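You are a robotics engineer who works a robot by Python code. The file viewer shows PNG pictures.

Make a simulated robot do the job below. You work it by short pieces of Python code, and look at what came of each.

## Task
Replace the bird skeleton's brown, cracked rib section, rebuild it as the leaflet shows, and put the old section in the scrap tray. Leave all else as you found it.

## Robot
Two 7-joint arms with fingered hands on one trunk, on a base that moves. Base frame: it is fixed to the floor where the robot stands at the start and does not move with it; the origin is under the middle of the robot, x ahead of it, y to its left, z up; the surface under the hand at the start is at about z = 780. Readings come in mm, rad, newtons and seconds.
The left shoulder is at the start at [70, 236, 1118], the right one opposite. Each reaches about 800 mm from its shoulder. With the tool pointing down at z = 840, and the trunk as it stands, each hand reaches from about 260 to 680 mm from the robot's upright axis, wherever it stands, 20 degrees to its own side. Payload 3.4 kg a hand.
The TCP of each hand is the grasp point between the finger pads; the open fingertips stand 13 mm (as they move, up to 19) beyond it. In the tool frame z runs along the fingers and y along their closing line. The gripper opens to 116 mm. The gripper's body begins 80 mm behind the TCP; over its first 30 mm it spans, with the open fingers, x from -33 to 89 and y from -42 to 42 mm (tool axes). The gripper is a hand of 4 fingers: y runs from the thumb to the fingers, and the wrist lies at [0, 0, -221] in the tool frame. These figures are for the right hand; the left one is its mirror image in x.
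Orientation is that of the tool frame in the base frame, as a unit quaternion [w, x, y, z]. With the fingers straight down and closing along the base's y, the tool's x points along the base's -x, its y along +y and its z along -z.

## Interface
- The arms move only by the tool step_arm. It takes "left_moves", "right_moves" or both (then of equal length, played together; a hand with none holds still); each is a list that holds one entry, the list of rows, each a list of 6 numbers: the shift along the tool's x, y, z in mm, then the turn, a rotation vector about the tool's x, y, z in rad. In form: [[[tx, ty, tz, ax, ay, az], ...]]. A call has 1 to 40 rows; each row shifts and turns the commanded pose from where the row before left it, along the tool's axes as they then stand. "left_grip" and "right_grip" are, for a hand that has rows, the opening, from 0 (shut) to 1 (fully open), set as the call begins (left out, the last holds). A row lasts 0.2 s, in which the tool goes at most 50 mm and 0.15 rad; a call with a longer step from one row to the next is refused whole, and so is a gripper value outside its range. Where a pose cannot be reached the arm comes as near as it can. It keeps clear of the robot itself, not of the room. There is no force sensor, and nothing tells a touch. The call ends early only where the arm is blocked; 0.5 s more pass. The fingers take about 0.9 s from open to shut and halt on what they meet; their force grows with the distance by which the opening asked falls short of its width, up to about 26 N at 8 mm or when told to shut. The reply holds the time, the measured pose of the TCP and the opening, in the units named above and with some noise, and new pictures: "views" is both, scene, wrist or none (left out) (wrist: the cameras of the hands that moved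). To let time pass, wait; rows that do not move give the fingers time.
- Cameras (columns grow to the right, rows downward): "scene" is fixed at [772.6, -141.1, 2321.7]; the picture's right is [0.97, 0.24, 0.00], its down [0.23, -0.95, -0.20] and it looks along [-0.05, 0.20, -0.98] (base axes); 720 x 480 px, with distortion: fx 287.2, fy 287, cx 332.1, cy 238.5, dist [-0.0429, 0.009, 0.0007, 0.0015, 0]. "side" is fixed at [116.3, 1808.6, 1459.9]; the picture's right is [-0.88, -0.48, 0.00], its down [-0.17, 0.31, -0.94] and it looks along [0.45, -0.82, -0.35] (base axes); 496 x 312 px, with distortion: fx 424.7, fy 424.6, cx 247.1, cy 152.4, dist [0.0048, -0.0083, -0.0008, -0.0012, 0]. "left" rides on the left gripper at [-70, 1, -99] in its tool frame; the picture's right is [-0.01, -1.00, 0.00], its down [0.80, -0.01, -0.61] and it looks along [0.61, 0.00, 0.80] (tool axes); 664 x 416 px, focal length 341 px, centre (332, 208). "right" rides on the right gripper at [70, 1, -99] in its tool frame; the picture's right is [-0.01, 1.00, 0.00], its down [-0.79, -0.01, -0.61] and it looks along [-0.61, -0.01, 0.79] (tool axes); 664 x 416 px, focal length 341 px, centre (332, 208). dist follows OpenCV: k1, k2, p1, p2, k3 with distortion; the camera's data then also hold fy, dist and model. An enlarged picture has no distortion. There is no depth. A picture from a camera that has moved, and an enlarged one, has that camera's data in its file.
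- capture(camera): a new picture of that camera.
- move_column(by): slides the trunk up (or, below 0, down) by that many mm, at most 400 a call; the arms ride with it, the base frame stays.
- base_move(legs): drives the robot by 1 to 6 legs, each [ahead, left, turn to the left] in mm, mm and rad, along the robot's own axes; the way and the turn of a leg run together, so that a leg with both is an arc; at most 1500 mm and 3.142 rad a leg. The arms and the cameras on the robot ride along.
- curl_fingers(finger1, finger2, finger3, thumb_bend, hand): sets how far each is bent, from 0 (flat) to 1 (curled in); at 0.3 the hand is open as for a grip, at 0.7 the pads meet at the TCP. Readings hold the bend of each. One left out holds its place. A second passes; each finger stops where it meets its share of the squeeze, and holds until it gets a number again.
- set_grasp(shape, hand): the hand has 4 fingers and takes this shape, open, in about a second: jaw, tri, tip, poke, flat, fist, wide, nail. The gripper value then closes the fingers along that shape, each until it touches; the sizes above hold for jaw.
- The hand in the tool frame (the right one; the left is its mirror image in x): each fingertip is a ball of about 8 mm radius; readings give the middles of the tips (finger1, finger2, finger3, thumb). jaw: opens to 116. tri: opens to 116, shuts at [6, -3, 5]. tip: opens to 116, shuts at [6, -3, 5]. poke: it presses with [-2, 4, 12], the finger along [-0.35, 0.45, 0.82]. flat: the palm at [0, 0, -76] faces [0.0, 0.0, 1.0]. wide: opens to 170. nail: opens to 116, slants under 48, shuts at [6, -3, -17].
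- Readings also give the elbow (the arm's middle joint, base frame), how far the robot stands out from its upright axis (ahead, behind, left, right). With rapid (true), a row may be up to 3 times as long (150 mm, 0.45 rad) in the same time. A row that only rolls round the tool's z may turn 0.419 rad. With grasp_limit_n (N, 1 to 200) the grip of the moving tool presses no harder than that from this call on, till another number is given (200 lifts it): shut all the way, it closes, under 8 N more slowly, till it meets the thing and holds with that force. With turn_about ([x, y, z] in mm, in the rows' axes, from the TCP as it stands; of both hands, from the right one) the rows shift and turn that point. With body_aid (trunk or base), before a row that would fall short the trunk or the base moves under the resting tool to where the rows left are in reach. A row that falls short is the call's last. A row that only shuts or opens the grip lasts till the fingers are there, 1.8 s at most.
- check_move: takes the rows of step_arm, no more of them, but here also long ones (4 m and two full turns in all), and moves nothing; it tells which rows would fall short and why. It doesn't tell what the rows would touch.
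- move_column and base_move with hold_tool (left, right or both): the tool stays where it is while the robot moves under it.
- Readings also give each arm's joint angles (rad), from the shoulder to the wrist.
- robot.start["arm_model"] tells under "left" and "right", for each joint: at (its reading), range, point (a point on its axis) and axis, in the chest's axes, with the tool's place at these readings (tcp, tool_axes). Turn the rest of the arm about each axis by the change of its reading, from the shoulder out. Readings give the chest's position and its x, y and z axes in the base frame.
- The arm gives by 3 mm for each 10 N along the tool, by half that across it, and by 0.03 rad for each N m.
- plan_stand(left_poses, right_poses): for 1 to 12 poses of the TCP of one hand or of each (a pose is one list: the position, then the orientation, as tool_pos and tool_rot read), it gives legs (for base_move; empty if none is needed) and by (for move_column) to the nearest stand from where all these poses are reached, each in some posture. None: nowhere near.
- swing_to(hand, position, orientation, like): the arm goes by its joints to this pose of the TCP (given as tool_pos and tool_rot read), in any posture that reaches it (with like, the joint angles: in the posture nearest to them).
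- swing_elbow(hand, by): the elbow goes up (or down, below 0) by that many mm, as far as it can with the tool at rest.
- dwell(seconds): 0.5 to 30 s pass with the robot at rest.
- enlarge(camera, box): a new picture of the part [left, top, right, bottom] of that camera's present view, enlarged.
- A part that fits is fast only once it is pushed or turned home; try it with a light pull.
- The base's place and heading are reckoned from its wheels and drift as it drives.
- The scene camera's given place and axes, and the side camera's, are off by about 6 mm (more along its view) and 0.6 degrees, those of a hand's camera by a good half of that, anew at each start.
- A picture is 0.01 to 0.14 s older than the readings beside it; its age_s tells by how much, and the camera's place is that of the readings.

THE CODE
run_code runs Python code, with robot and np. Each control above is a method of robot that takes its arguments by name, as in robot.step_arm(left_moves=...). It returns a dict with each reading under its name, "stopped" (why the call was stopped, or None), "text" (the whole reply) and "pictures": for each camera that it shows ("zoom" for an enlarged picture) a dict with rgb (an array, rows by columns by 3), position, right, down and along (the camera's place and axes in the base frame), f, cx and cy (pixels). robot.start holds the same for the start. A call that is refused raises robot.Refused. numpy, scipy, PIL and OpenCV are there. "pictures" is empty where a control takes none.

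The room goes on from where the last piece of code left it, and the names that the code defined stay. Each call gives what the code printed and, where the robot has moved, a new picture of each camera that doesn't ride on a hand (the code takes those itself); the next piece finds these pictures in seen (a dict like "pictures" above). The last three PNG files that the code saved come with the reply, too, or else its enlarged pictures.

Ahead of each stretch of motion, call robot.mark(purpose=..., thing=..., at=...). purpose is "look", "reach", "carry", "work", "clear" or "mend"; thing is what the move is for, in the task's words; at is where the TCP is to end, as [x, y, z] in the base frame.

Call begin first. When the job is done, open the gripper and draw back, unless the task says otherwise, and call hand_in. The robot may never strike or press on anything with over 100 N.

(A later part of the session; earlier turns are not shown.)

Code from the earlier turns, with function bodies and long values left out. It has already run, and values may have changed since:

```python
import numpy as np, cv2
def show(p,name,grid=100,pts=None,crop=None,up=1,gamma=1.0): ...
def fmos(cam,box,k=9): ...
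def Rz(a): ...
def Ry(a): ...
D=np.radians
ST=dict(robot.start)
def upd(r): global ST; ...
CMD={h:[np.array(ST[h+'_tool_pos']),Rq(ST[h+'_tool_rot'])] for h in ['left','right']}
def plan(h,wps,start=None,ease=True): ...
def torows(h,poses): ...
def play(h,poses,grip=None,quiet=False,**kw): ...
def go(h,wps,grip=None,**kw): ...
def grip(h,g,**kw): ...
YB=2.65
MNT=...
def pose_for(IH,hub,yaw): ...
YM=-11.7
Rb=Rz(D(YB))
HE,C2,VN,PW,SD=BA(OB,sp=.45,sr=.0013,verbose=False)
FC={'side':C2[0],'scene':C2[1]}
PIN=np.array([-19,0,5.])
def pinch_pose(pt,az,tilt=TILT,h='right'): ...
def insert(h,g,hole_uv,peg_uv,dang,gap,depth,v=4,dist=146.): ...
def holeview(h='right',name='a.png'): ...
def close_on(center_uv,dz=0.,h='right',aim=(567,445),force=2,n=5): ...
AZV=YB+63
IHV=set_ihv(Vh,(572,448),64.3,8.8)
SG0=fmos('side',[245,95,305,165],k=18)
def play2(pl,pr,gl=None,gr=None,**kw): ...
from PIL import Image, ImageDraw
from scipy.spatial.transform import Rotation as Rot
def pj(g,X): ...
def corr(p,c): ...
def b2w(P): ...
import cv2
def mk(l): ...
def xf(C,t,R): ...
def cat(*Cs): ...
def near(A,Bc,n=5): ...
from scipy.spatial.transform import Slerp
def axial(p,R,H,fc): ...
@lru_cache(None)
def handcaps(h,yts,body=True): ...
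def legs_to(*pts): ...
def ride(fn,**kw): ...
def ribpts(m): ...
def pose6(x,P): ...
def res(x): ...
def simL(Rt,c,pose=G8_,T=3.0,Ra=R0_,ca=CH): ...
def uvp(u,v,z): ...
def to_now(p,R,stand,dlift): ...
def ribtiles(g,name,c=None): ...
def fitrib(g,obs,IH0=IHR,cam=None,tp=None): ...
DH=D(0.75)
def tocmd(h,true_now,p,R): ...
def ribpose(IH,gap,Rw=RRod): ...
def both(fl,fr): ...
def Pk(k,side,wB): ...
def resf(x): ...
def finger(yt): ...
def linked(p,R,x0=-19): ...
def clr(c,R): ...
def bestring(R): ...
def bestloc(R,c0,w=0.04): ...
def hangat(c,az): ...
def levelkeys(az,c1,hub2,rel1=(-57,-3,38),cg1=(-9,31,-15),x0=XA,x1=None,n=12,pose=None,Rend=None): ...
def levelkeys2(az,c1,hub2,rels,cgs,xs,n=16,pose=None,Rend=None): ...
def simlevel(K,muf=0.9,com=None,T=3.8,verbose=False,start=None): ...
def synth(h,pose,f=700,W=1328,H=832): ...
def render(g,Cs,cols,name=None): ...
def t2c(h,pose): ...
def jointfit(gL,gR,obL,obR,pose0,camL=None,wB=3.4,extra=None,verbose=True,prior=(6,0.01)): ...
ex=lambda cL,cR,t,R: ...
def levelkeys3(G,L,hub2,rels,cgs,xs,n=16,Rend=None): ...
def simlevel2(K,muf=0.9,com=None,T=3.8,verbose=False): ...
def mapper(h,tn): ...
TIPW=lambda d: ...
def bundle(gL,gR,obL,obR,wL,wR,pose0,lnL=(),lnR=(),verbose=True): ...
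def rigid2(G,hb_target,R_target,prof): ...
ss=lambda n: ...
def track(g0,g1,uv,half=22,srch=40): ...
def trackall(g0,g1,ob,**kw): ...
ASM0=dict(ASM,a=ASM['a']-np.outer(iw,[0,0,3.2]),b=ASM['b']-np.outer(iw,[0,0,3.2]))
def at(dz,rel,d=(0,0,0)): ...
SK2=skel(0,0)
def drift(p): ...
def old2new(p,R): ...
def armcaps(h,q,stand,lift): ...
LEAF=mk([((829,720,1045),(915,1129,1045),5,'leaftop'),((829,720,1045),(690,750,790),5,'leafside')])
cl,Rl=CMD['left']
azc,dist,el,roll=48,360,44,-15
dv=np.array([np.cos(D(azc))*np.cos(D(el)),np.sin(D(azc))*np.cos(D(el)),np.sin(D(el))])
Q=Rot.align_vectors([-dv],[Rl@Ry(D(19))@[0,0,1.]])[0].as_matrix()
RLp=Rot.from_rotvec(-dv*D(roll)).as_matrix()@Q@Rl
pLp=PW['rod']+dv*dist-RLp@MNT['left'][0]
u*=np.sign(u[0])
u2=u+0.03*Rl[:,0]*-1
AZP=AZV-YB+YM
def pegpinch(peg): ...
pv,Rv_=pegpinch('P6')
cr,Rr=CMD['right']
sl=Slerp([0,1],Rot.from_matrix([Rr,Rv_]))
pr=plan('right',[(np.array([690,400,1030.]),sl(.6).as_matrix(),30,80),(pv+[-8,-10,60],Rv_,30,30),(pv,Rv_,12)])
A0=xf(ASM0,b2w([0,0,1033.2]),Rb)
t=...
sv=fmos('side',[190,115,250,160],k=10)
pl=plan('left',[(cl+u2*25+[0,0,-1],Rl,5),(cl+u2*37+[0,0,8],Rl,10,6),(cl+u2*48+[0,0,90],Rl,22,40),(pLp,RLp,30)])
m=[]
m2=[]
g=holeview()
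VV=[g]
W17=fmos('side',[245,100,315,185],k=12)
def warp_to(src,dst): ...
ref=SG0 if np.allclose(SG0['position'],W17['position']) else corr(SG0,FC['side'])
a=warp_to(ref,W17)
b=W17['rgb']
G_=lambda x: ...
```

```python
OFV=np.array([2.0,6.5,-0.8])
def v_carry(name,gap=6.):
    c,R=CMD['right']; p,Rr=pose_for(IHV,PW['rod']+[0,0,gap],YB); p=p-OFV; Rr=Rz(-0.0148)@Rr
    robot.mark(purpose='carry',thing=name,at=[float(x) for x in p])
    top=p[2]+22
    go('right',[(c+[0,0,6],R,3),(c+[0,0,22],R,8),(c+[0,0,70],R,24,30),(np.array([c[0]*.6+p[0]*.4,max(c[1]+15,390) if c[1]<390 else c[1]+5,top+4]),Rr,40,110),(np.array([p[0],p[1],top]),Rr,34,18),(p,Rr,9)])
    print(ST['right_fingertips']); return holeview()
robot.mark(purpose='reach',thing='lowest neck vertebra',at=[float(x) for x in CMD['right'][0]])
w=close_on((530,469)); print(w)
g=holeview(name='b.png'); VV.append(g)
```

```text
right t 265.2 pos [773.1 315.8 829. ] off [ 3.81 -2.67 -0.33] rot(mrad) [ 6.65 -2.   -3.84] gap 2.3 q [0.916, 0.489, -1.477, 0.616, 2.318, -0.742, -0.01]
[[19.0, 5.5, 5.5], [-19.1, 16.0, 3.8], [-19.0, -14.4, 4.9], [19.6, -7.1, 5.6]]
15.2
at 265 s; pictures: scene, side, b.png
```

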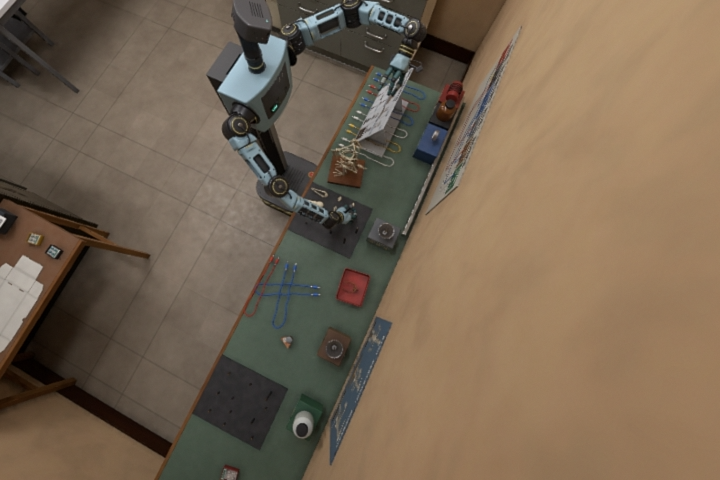

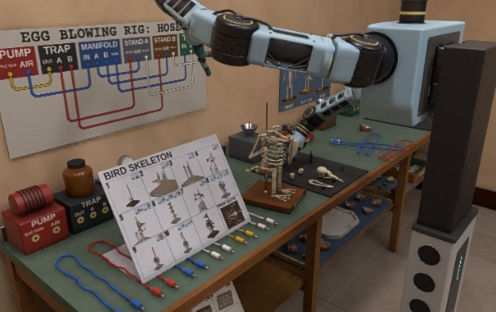

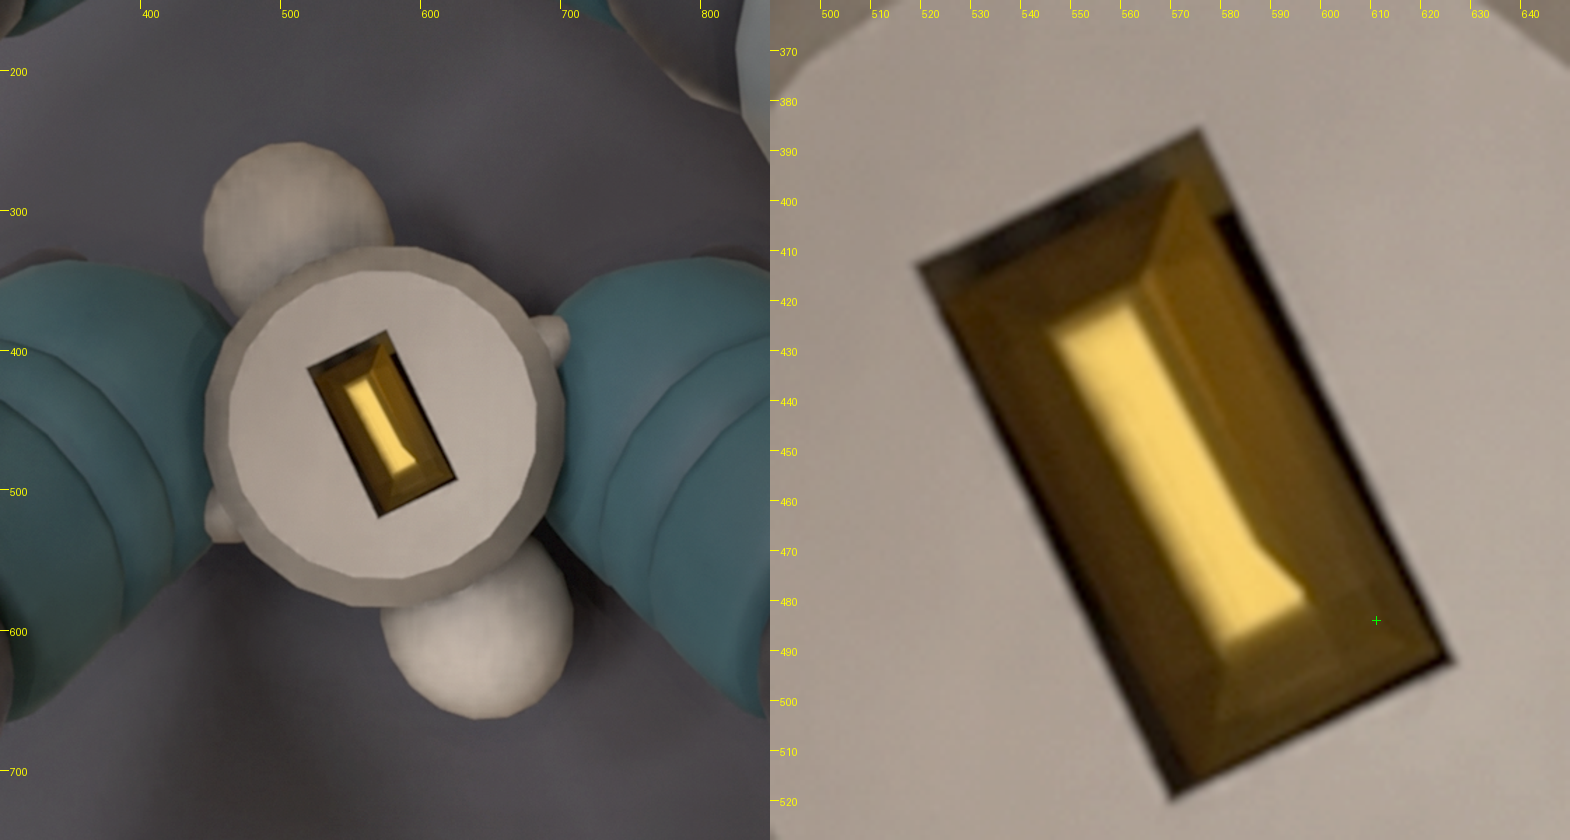

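```python
BIRD=cat(A0,SK2)
def v_plan(gap=6.):
    c,R=CMD['right']; p,Rr=pose_for(IHV,PW['rod']+[0,0,gap],YB); p=p-OFV; Rr=Rz(-0.0148)@Rr; top=p[2]+22
    return p,plan('right',[(c+[0,0,6],R,3),(c+[0,0,22],R,8),(c+[0,0,70],R,24,30),(np.array([c[0]*.6+p[0]*.4,max(c[1]+10,400),top+4]),Rr,40,110),(np.array([p[0],p[1],top]),Rr,34,18),(p,Rr,9)])
def v_carry(name,gap=6.):
    p,P=v_plan(gap); cl_=[near(cat(xf(handcaps('right',(6,6,15,15)),a+OFV,b),mk([(a+OFV+b@PIN,a+OFV+b@PIN,13,'bone')])),BIRD,1)[0][2] for a,b in P]; print(len(P),cl_)
    assert min(cl_[:-4])>12
    robot.mark(purpose='carry',thing=name,at=[float(x) for x in p]); play('right',P)
    print(ST['right_fingertips']); return holeview()
g=v_carry('lowest neck vertebra'); VV.append(g)
def sideview(name='b.png',box=[252,88,292,128],k=20,pts=None):
    s=fmos('side',box,k=k); show(s,name,50,gamma=.8,pts=None if pts is None else [pj(s,X) for X in pts]); return s
s=sideview(pts=[PW['rod']])
```

```text
22 [159.4, 158.6, 156.8, 155.1, 153.0, 151.4, 147.2, 138.8, 132.8, 128.2, 124.6, 128.9, 132.9, 133.9, 114.2, 91.8, 66.9, 40.7, 25.8, 18.0, 9.4, 1.5]
right t 270.9 pos [ 726.2  572.2 1160.3] off [ 2.55 -4.33 -0.25] rot(mrad) [ 2.21 -1.02 -7.57] gap 1.5 q [1.738, 0.604, -1.756, 1.772, 1.909, -0.77, 1.225]
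[[19.0, 5.5, 5.5], [-19.6, 14.7, 5.7], [-19.4, -12.3, 5.3], [19.8, -6.8, 5.1]]
at 271 s; pictures: scene, side, a.png, b.png
```

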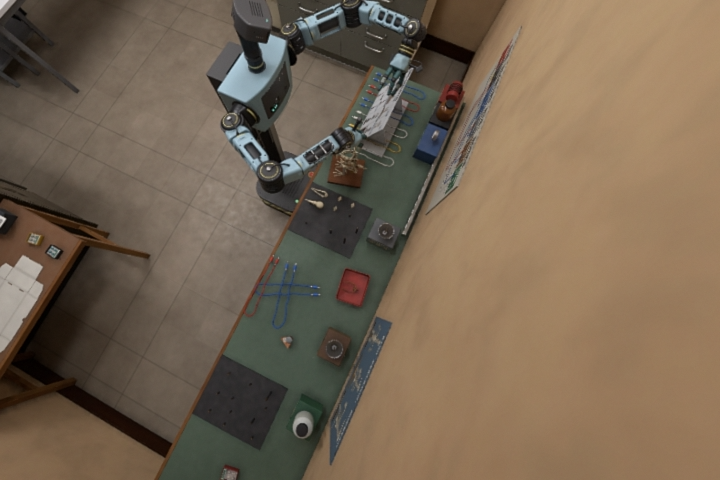

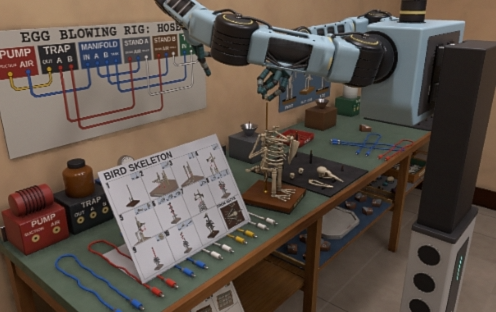

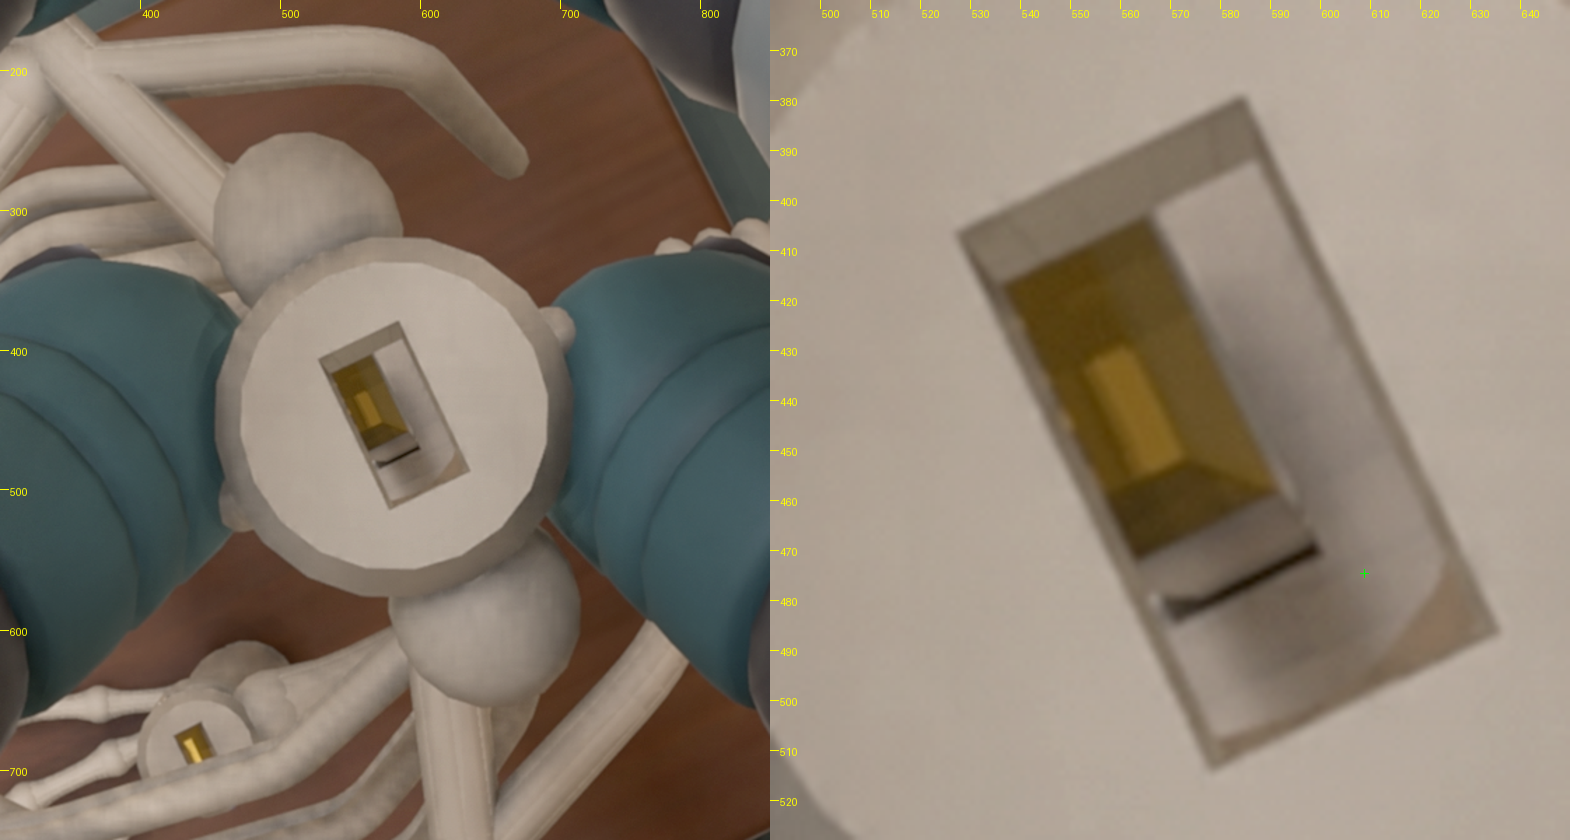

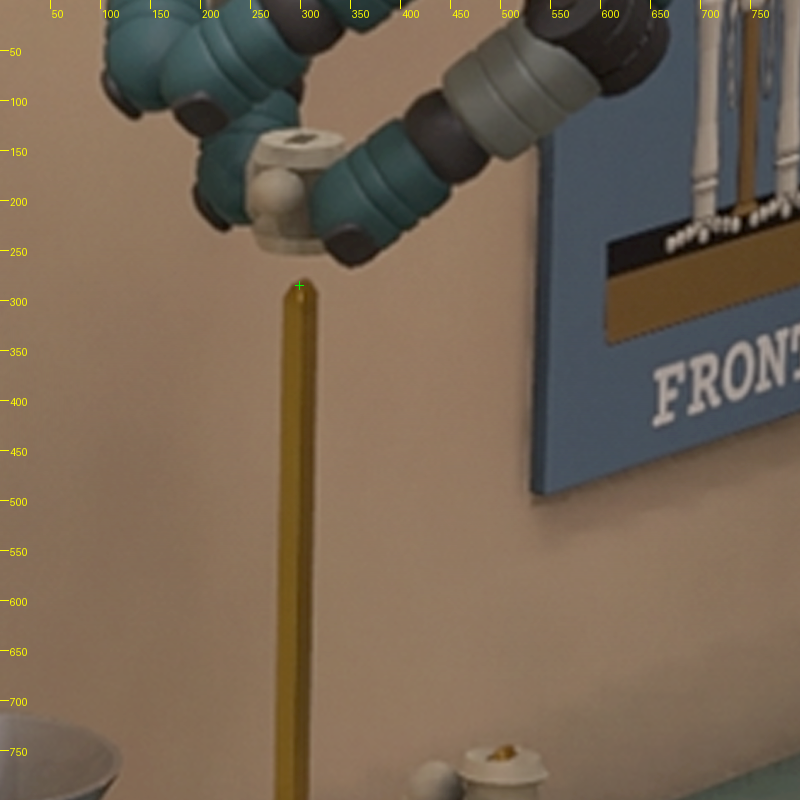

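```python
W=insert('right',g,(583,450.5),(550,426.5),-1.0,7,20)
robot.mark(purpose='carry',thing='lowest neck vertebra',at=[float(x) for x in W[0][0]])
go('right',W[:1]); g=holeview(); VV.append(g)
```

```text
trim [-2.56 -1.88] -1.0
right t 271.9 pos [ 724.8  575.3 1156.5] off [ 2.55 -3.9   0.45] rot(mrad) [ 2.41  1.56 -1.63] gap 1.5 q [1.74, 0.599, -1.77, 1.784, 1.885, -0.75, 1.265]
at 272 s; pictures: scene, side, a.png
```

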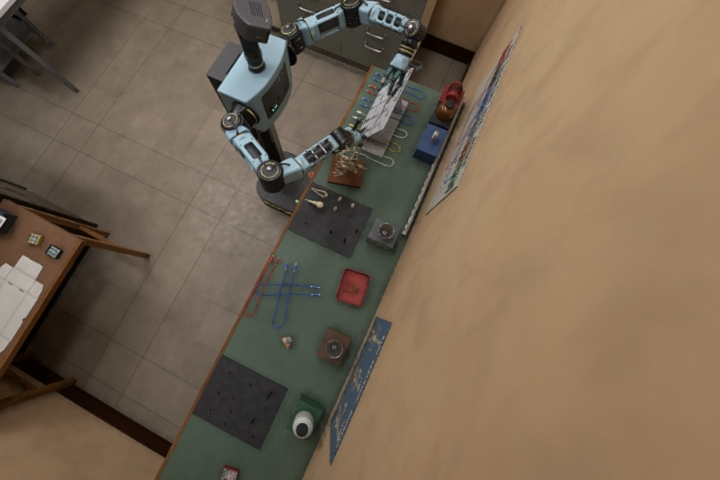

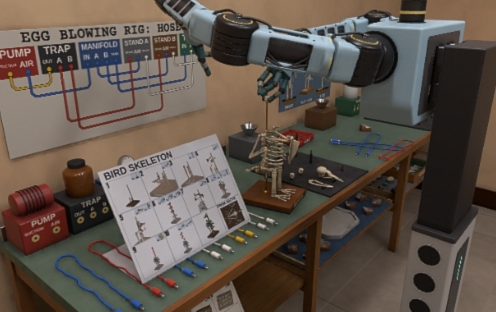

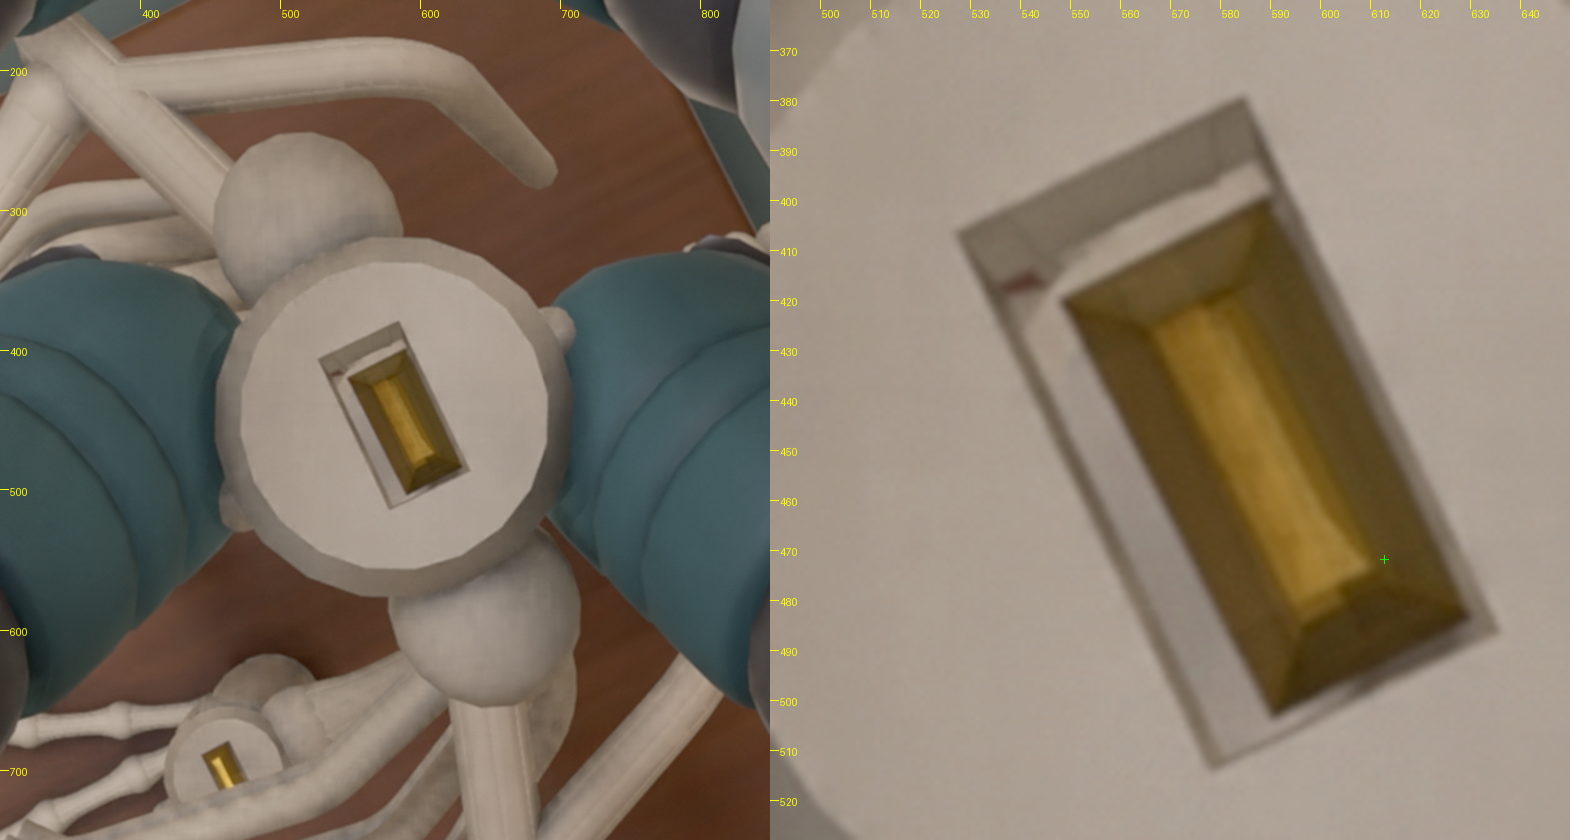

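```python
def v_down(g,hole,peg,dang,gap,zseat,name):
    W=insert('right',g,hole,peg,dang,gap,10); p1,R1=W[0][:2]; z0=CMD['right'][0][2]; H=PW['rod'][2]+gap-zseat-0.4
    f=lambda h:np.array([p1[0]-0.0066*max(h-gap,0),p1[1],z0-h])
    robot.mark(purpose='work',thing=name,at=[float(x) for x in f(H)])
    go('right',[(p1,R1,2),(f(gap+4),R1,2.5),(f(gap+14),R1,6),(f(H-7),R1,14),(f(H),R1,4)]); print(ST['right_fingertips'])
    return holeview(),sideview(box=[252,98,292,138])
g,s=v_down(g,(583,450.5),(589.5,451.5),0.3,3.0,1033.2,'lowest neck vertebra')
```

```text
trim [0.43 0.04] 0.3
right t 274.7 pos [ 725.   576.4 1058.4] off [ 3.06 -2.6   0.55] rot(mrad) [ 2.4   1.57 -6.86] gap 1.6 q [1.593, 0.555, -1.887, 1.731, 1.772, -0.578, 1.227]
[[19.0, 5.5, 5.5], [-19.6, 14.7, 5.7], [-19.4, -12.3, 5.3], [19.8, -6.8, 5.1]]
at 275 s; pictures: scene, side, a.png, b.png
```

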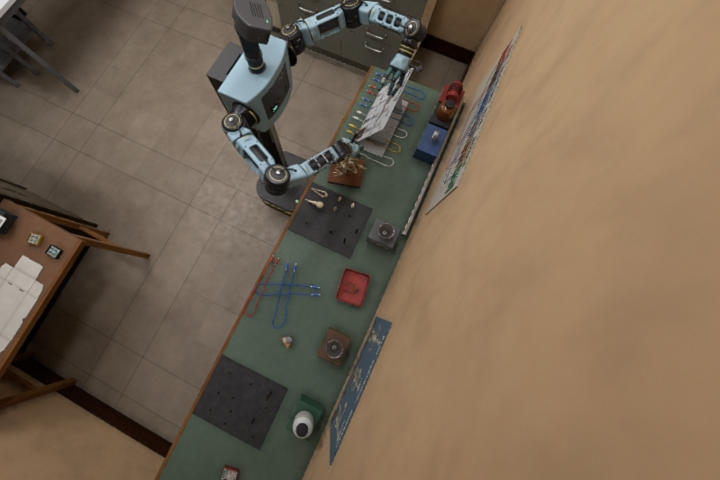

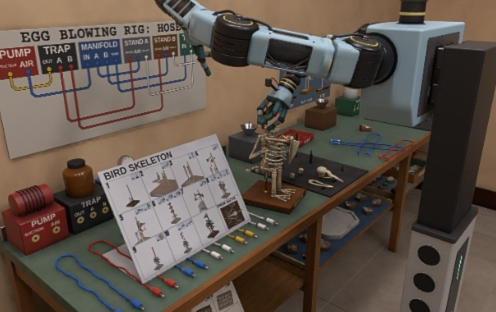

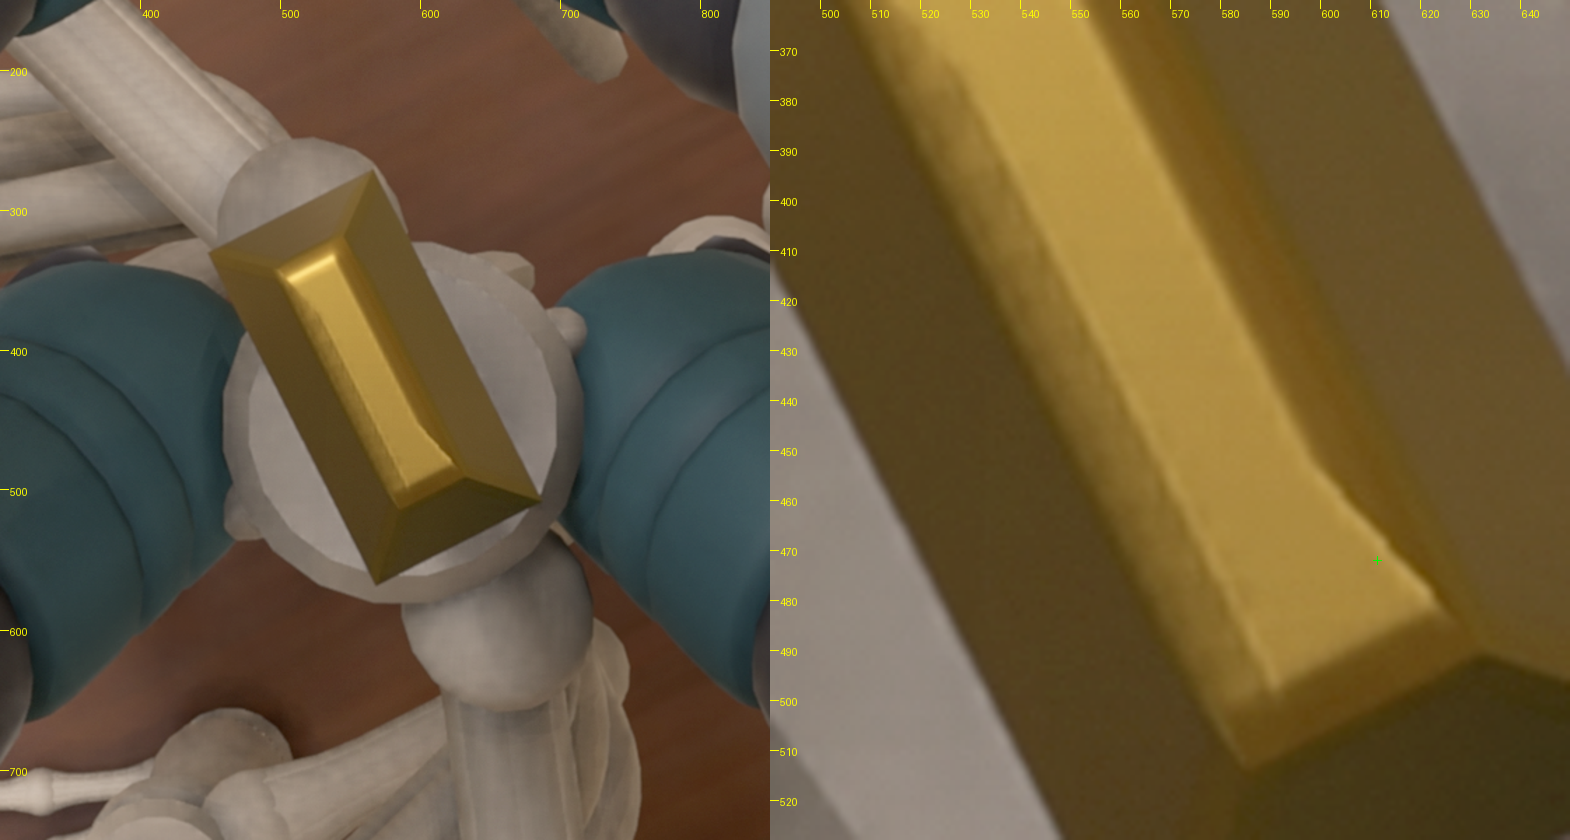

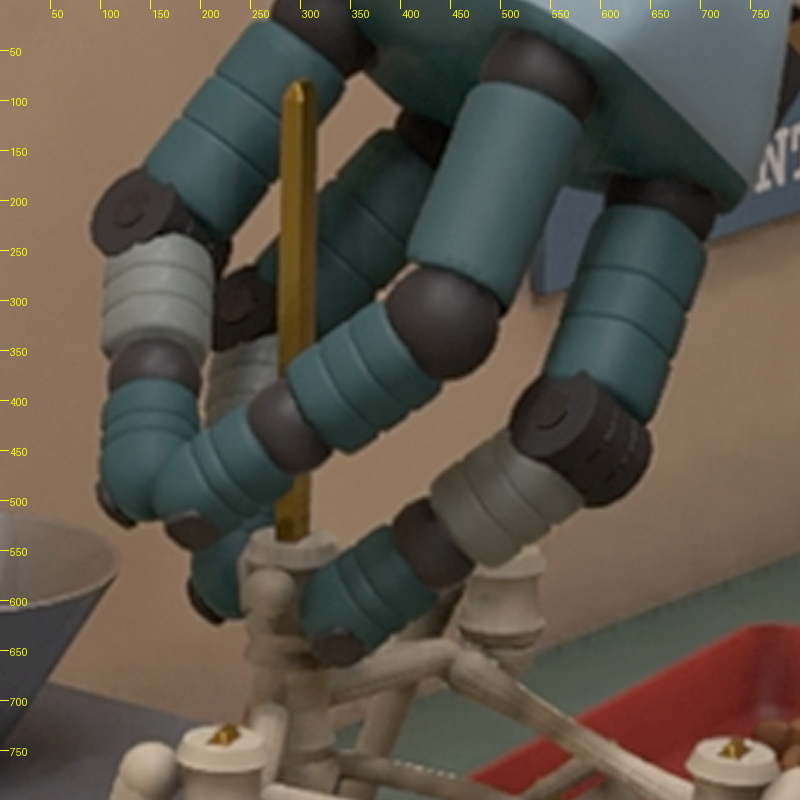

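```python
def vert(z): return mk([((721.7,573.9,z-3),(721.7,573.9,z+3),8,'vert'),(b2w([0,-9.5,z+2]),b2w([0,9.5,z+2]),4.3,'vballs')])
def v_next(old,new,peg,off,zs):
    c,R=CMD['right']; back=-R[:,2]*[1,1,0]; back/=np.linalg.norm(back); pv,Rn=pegpinch(peg); pv=pv+off
    P=plan('right',[(c+back*16+[0,0,5],R,10,8),(c+back*62+[0,0,22],R,24,30),(np.array([.5*c[0]+.5*pv[0]-25,min(435,pv[1]+60),min(c[2]-10,1050)]),Rn,38,70),(pv+[-8,-10,55],Rn,36,30),(pv,Rn,13)])
    E=cat(BIRD,*[vert(z) for z in zs]); cl_=[near(xf(handcaps('right',(26.5,)*4),a+OFV,b),E,1)[0][2] for a,b in P]; print(len(P),cl_); assert min(cl_)>3
    robot.mark(purpose='clear',thing=old,at=[float(x) for x in c+back*62+[0,0,22]])
    grip('right',0.32,quiet=True)
    robot.mark(purpose='reach',thing=new,at=[float(x) for x in pv])
    play('right',P); return holeview(),sideview(box=[252,98,292,138])
g,s=v_next('lowest neck vertebra','second neck vertebra','P5',np.array([-2.5,0.5,0.3]),[1042.2])
```

```text
17 [7.2, 9.9, 14.1, 16.3, 25.1, 21.6, 26.9, 43.6, 50.7, 64.0, 79.9, 88.3, 90.8, 93.0, 95.3, 98.7, 102.3]
right t 279.8 pos [775.7 377.3 818.5] off [ 2.97 -2.31 -0.92] rot(mrad) [ 4.05 -5.29 -5.4 ] gap 37.2 q [0.904, 0.45, -1.536, 0.738, 2.25, -0.597, 0.127]
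at 280 s; pictures: scene, side, a.png, b.png
```

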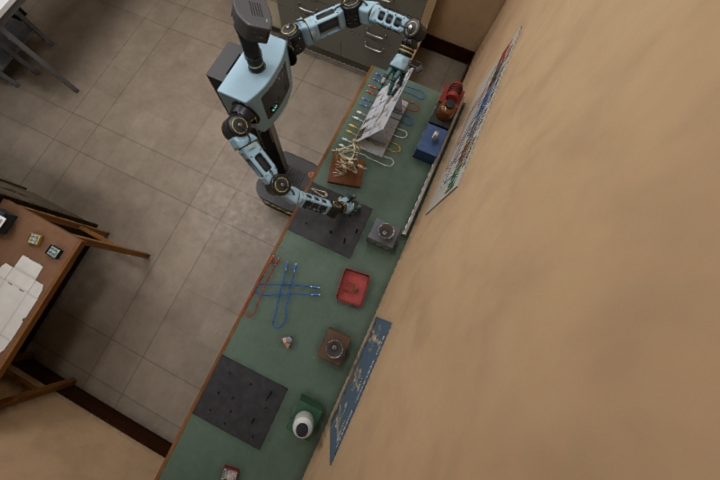

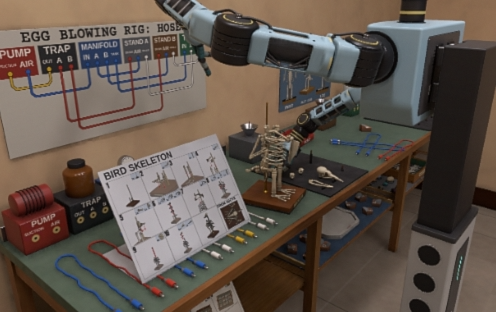

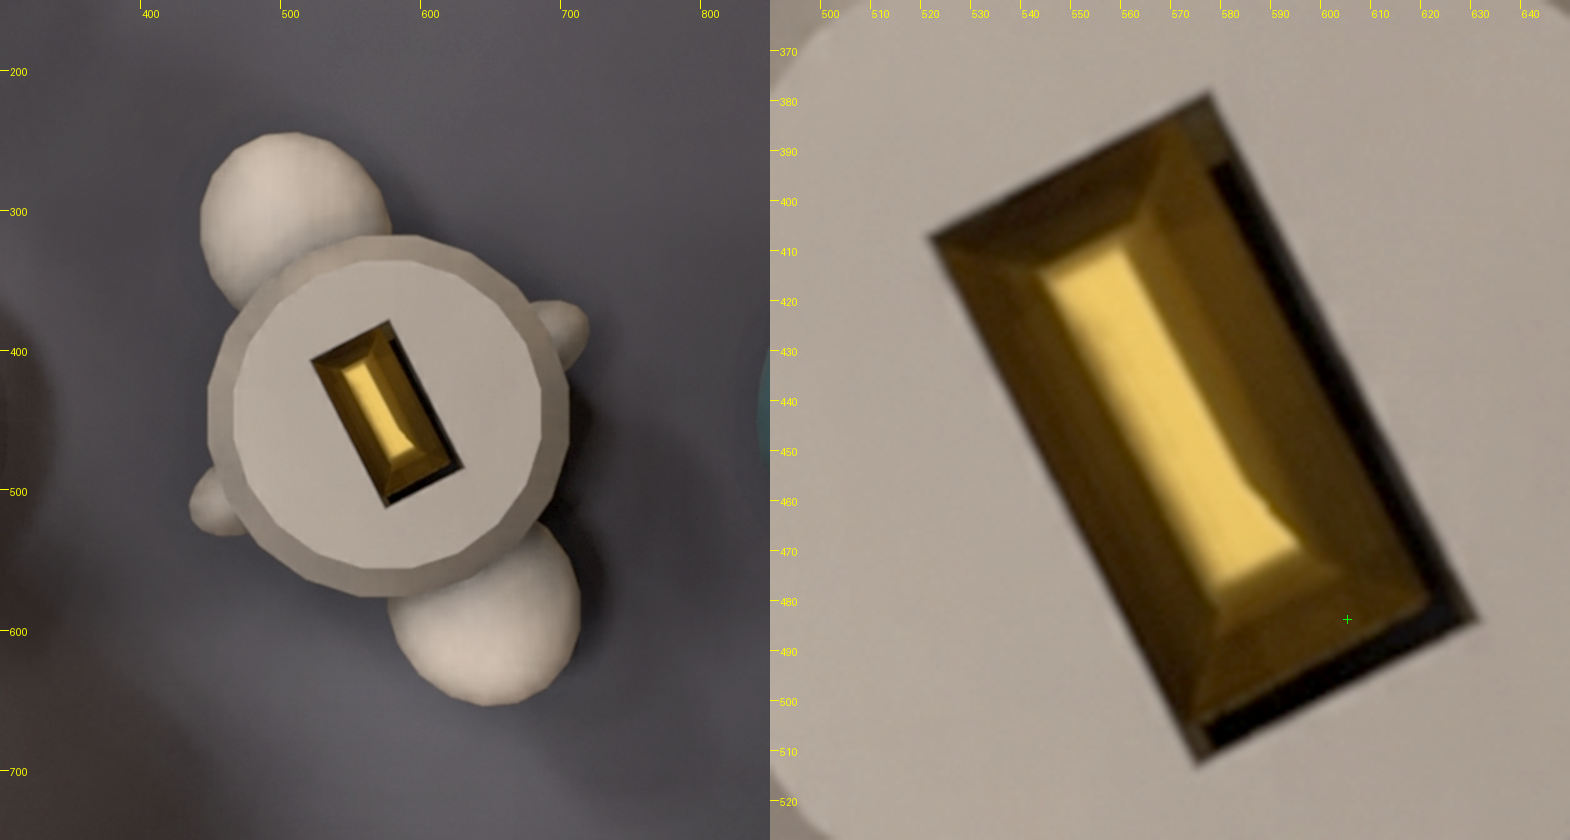

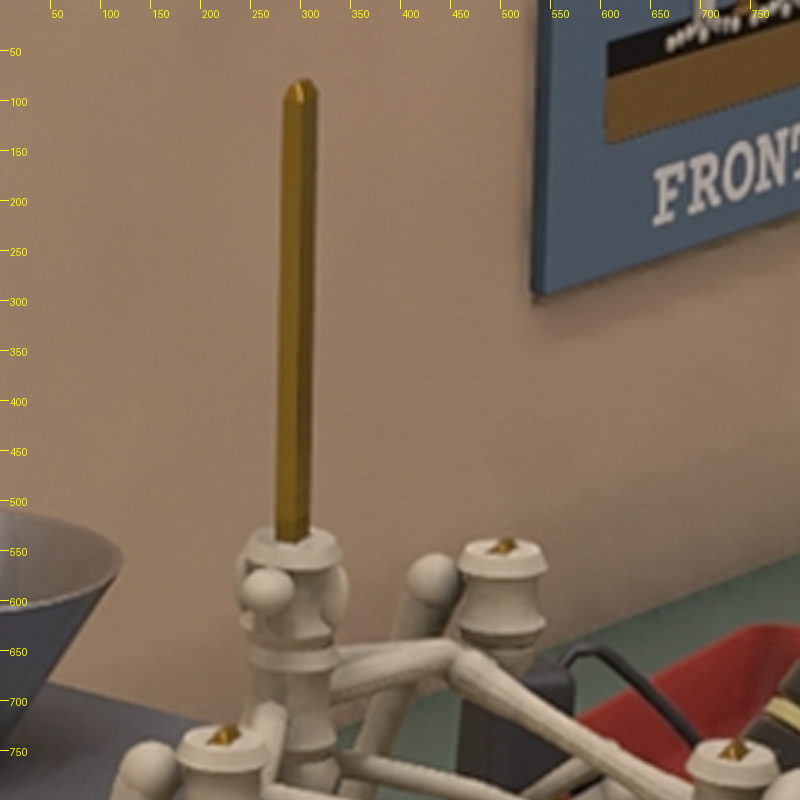

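```python
OFV=np.array([3.0,3.6,-0.2]); BIRD=cat(A0,SK2,vert(1042.2))
robot.mark(purpose='reach',thing='second neck vertebra',at=[float(x) for x in CMD['right'][0]])
w=close_on((576.5,445.5),aim=(574,446)); print(w); assert 13<w<17
g=v_carry('second neck vertebra',gap=4.5); s=sideview(pts=[PW['rod']])
```

```text
right t 282.8 pos [774.3 375.8 818.2] off [ 1.43 -3.73 -1.22] rot(mrad) [ 0.93 -4.69 -4.04] gap 2.0 q [0.904, 0.454, -1.536, 0.742, 2.248, -0.595, 0.129]
[[19.2, 7.1, 4.1], [-19.2, 14.3, 4.6], [-18.7, -13.0, 5.3], [18.3, -6.8, 3.8]]
13.65
22 [112.4, 111.1, 108.1, 105.1, 101.3, 97.3, 93.5, 90.6, 93.3, 96.9, 101.7, 113.2, 123.5, 130.3, 112.3, 89.8, 64.8, 38.8, 24.2, 16.3, 7.8, -0.0]
right t 287.8 pos [ 724.6  578.3 1159.5] off [ 1.95 -1.13  1.05] rot(mrad) [ 7.54 -1.42 -1.02] gap 2.0 q [1.724, 0.599, -1.751, 1.777, 1.894, -0.763, 1.236]
[[19.2, 7.1, 4.1], [-19.2, 14.3, 4.6], [-18.7, -13.0, 5.3], [18.3, -6.8, 3.8]]
at 288 s; pictures: scene, side, a.png, b.png
```

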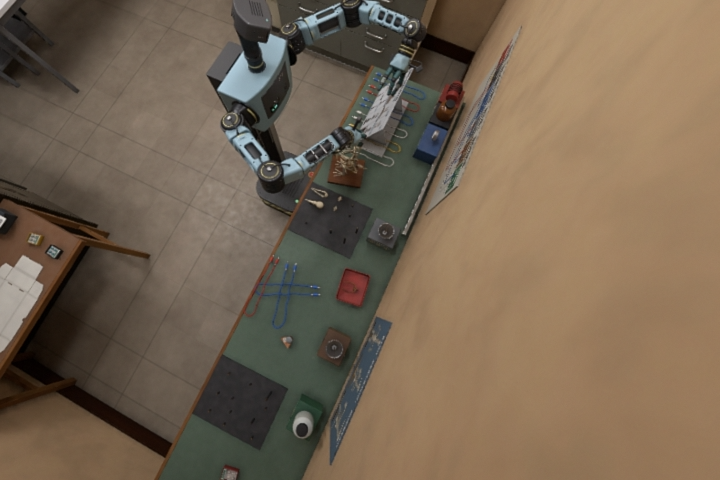

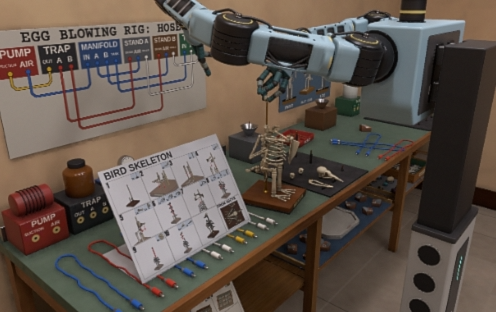

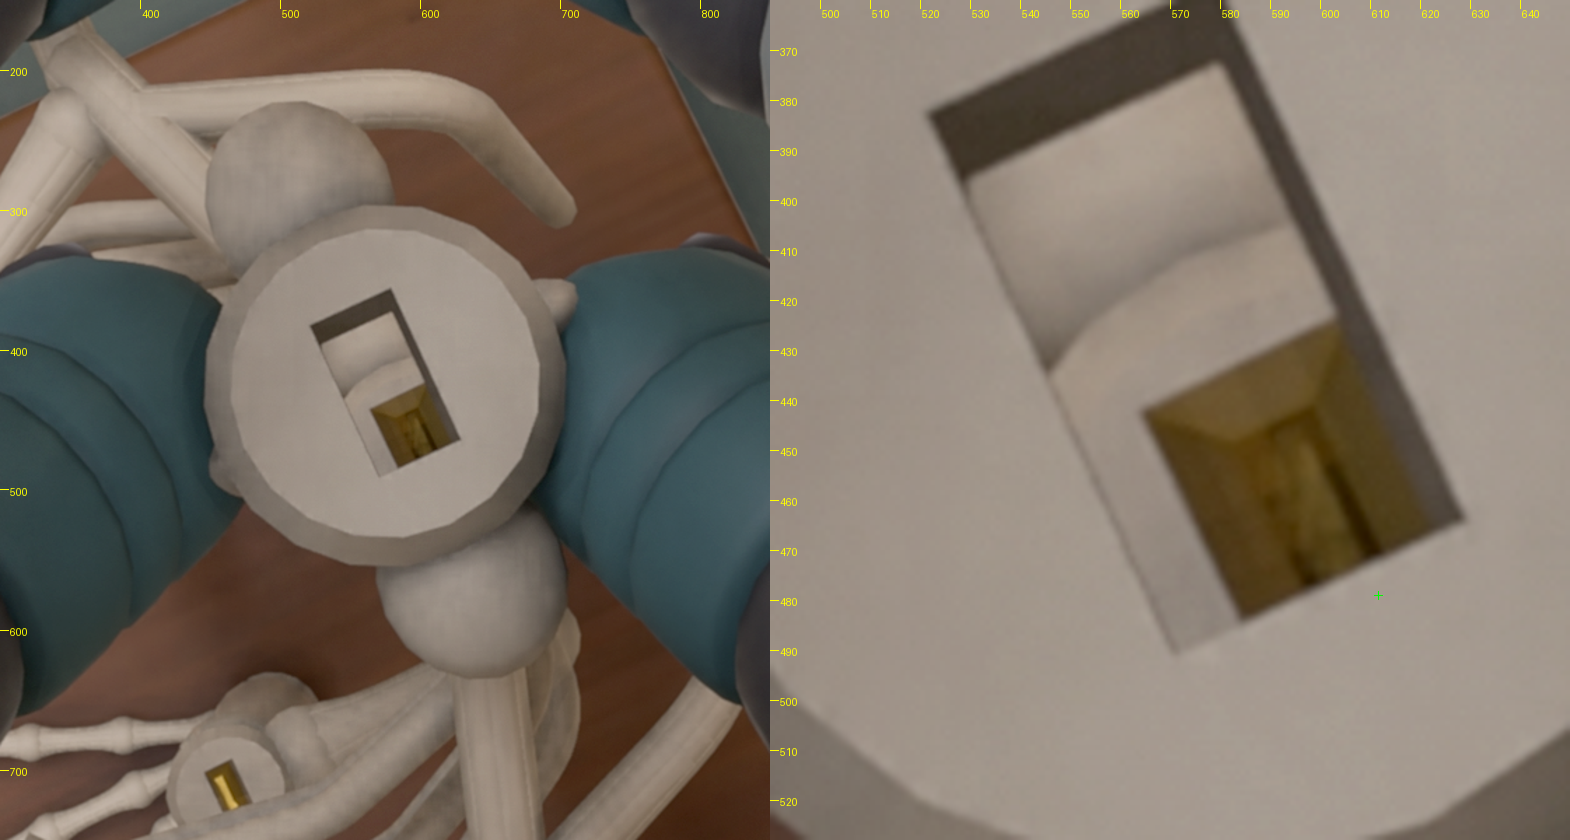

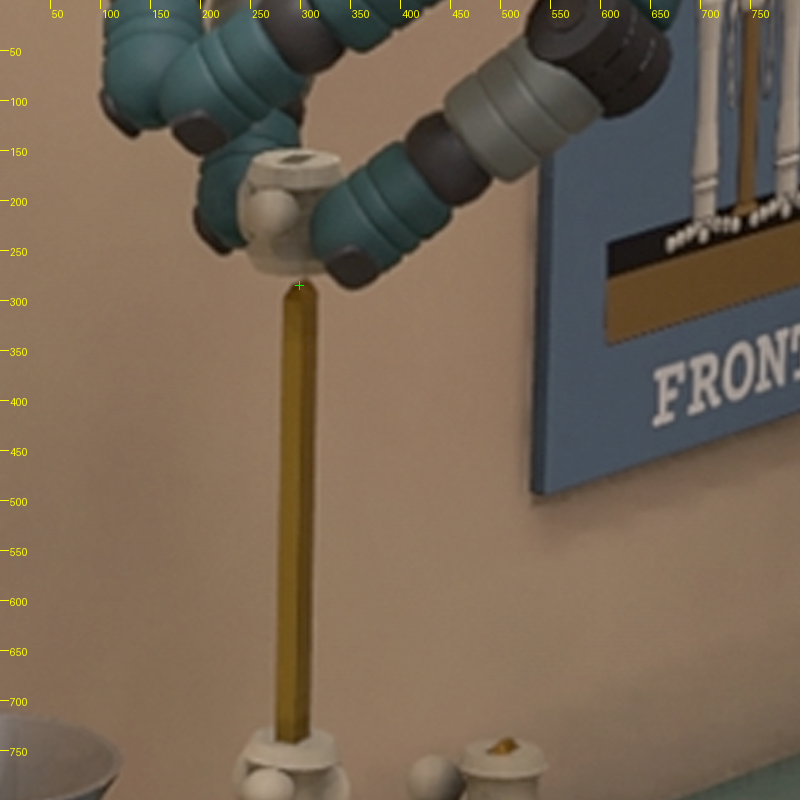

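```python
W=insert('right',g,(575.5,431.5),(604,474),0.0,3.2,20)
robot.mark(purpose='carry',thing='second neck vertebra',at=[float(x) for x in W[0][0]])
go('right',W[:1]); g=holeview()
```

```text
trim [2.02 3.02] 0.0
right t 289.2 pos [ 725.4  572.6 1158.3] off [ 2.12 -3.25  0.55] rot(mrad) [ 7.54 -1.42 -1.02] gap 2.0 q [1.717, 0.607, -1.749, 1.775, 1.897, -0.766, 1.222]
at 289 s; pictures: scene, side, a.png
```

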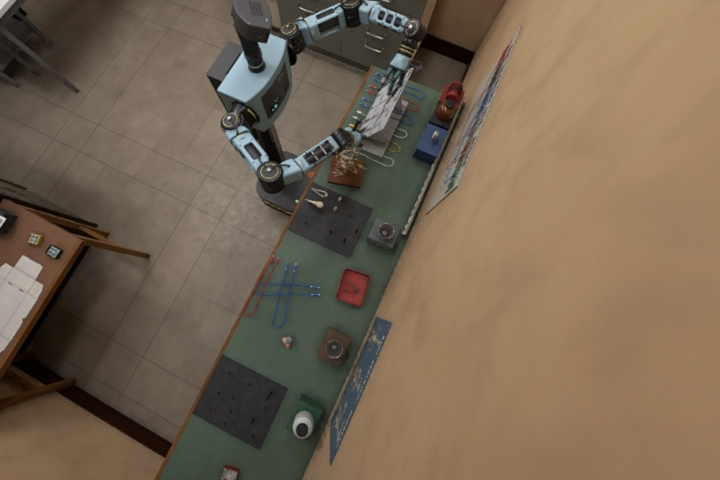

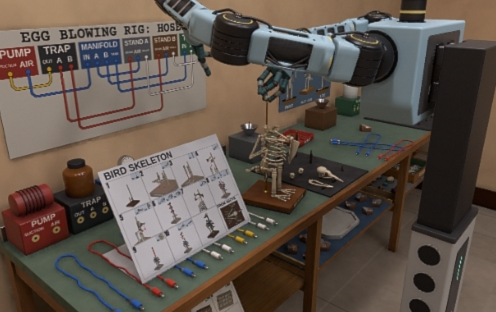

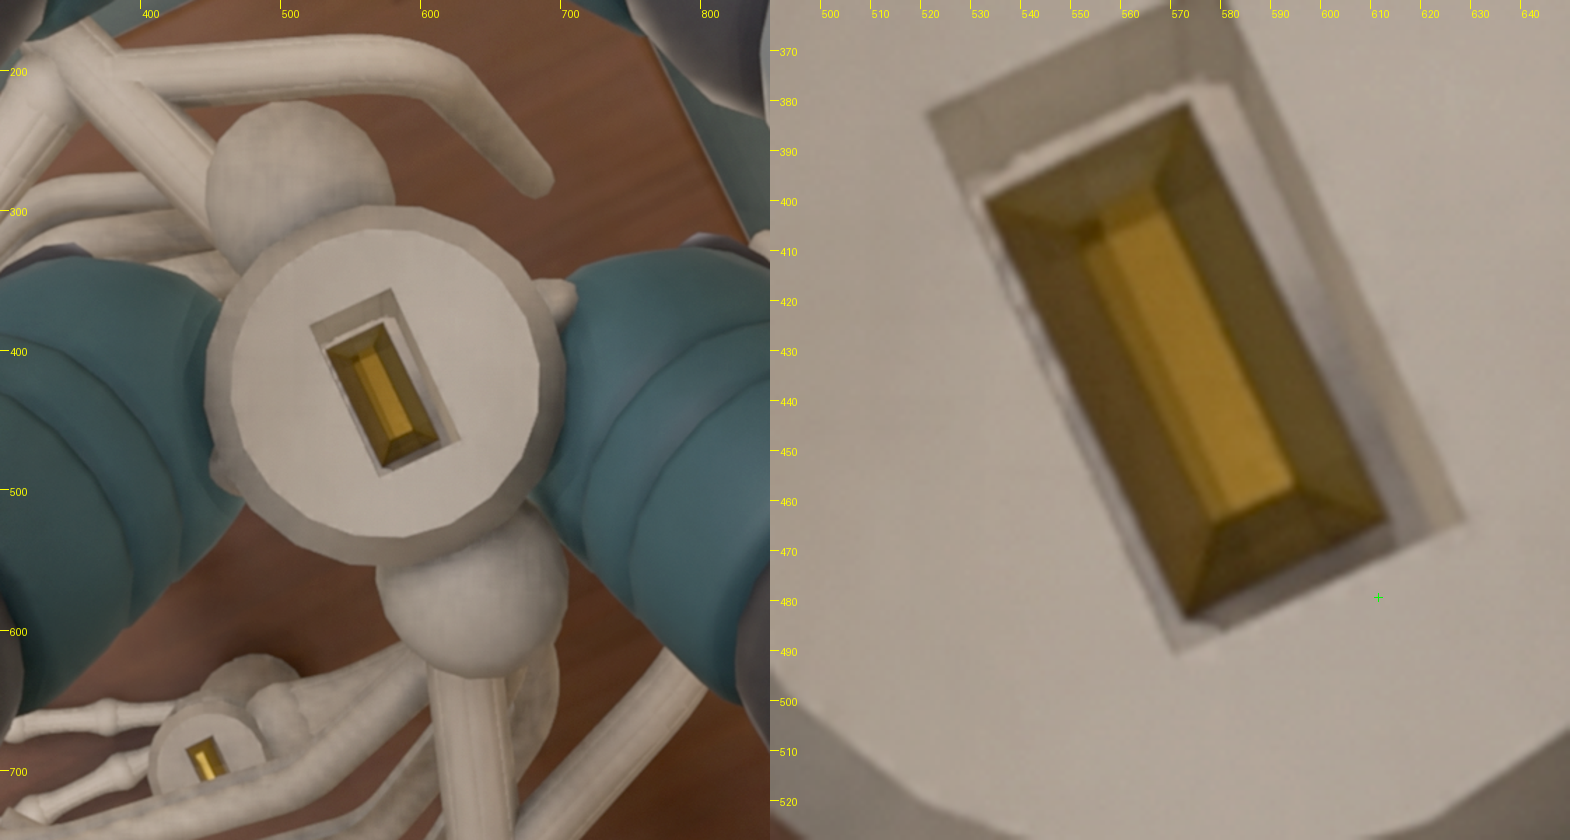

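```python
g,s=v_down(g,(575.5,431.5),(573.5,432),0.8,3.0,1051.3,'second neck vertebra')
```

```text
trim [-0.2  -0.03] 0.8
right t 291.7 pos [ 725.5  572.6 1078.3] off [ 3.04 -3.42  0.65] rot(mrad) [ 7.51 -1.65 -6.23] gap 2.0 q [1.578, 0.578, -1.827, 1.724, 1.813, -0.637, 1.155]
[[19.2, 7.1, 4.1], [-19.2, 14.3, 4.6], [-18.7, -13.0, 5.3], [18.3, -6.8, 3.8]]
at 292 s; pictures: scene, side, a.png, b.png
```

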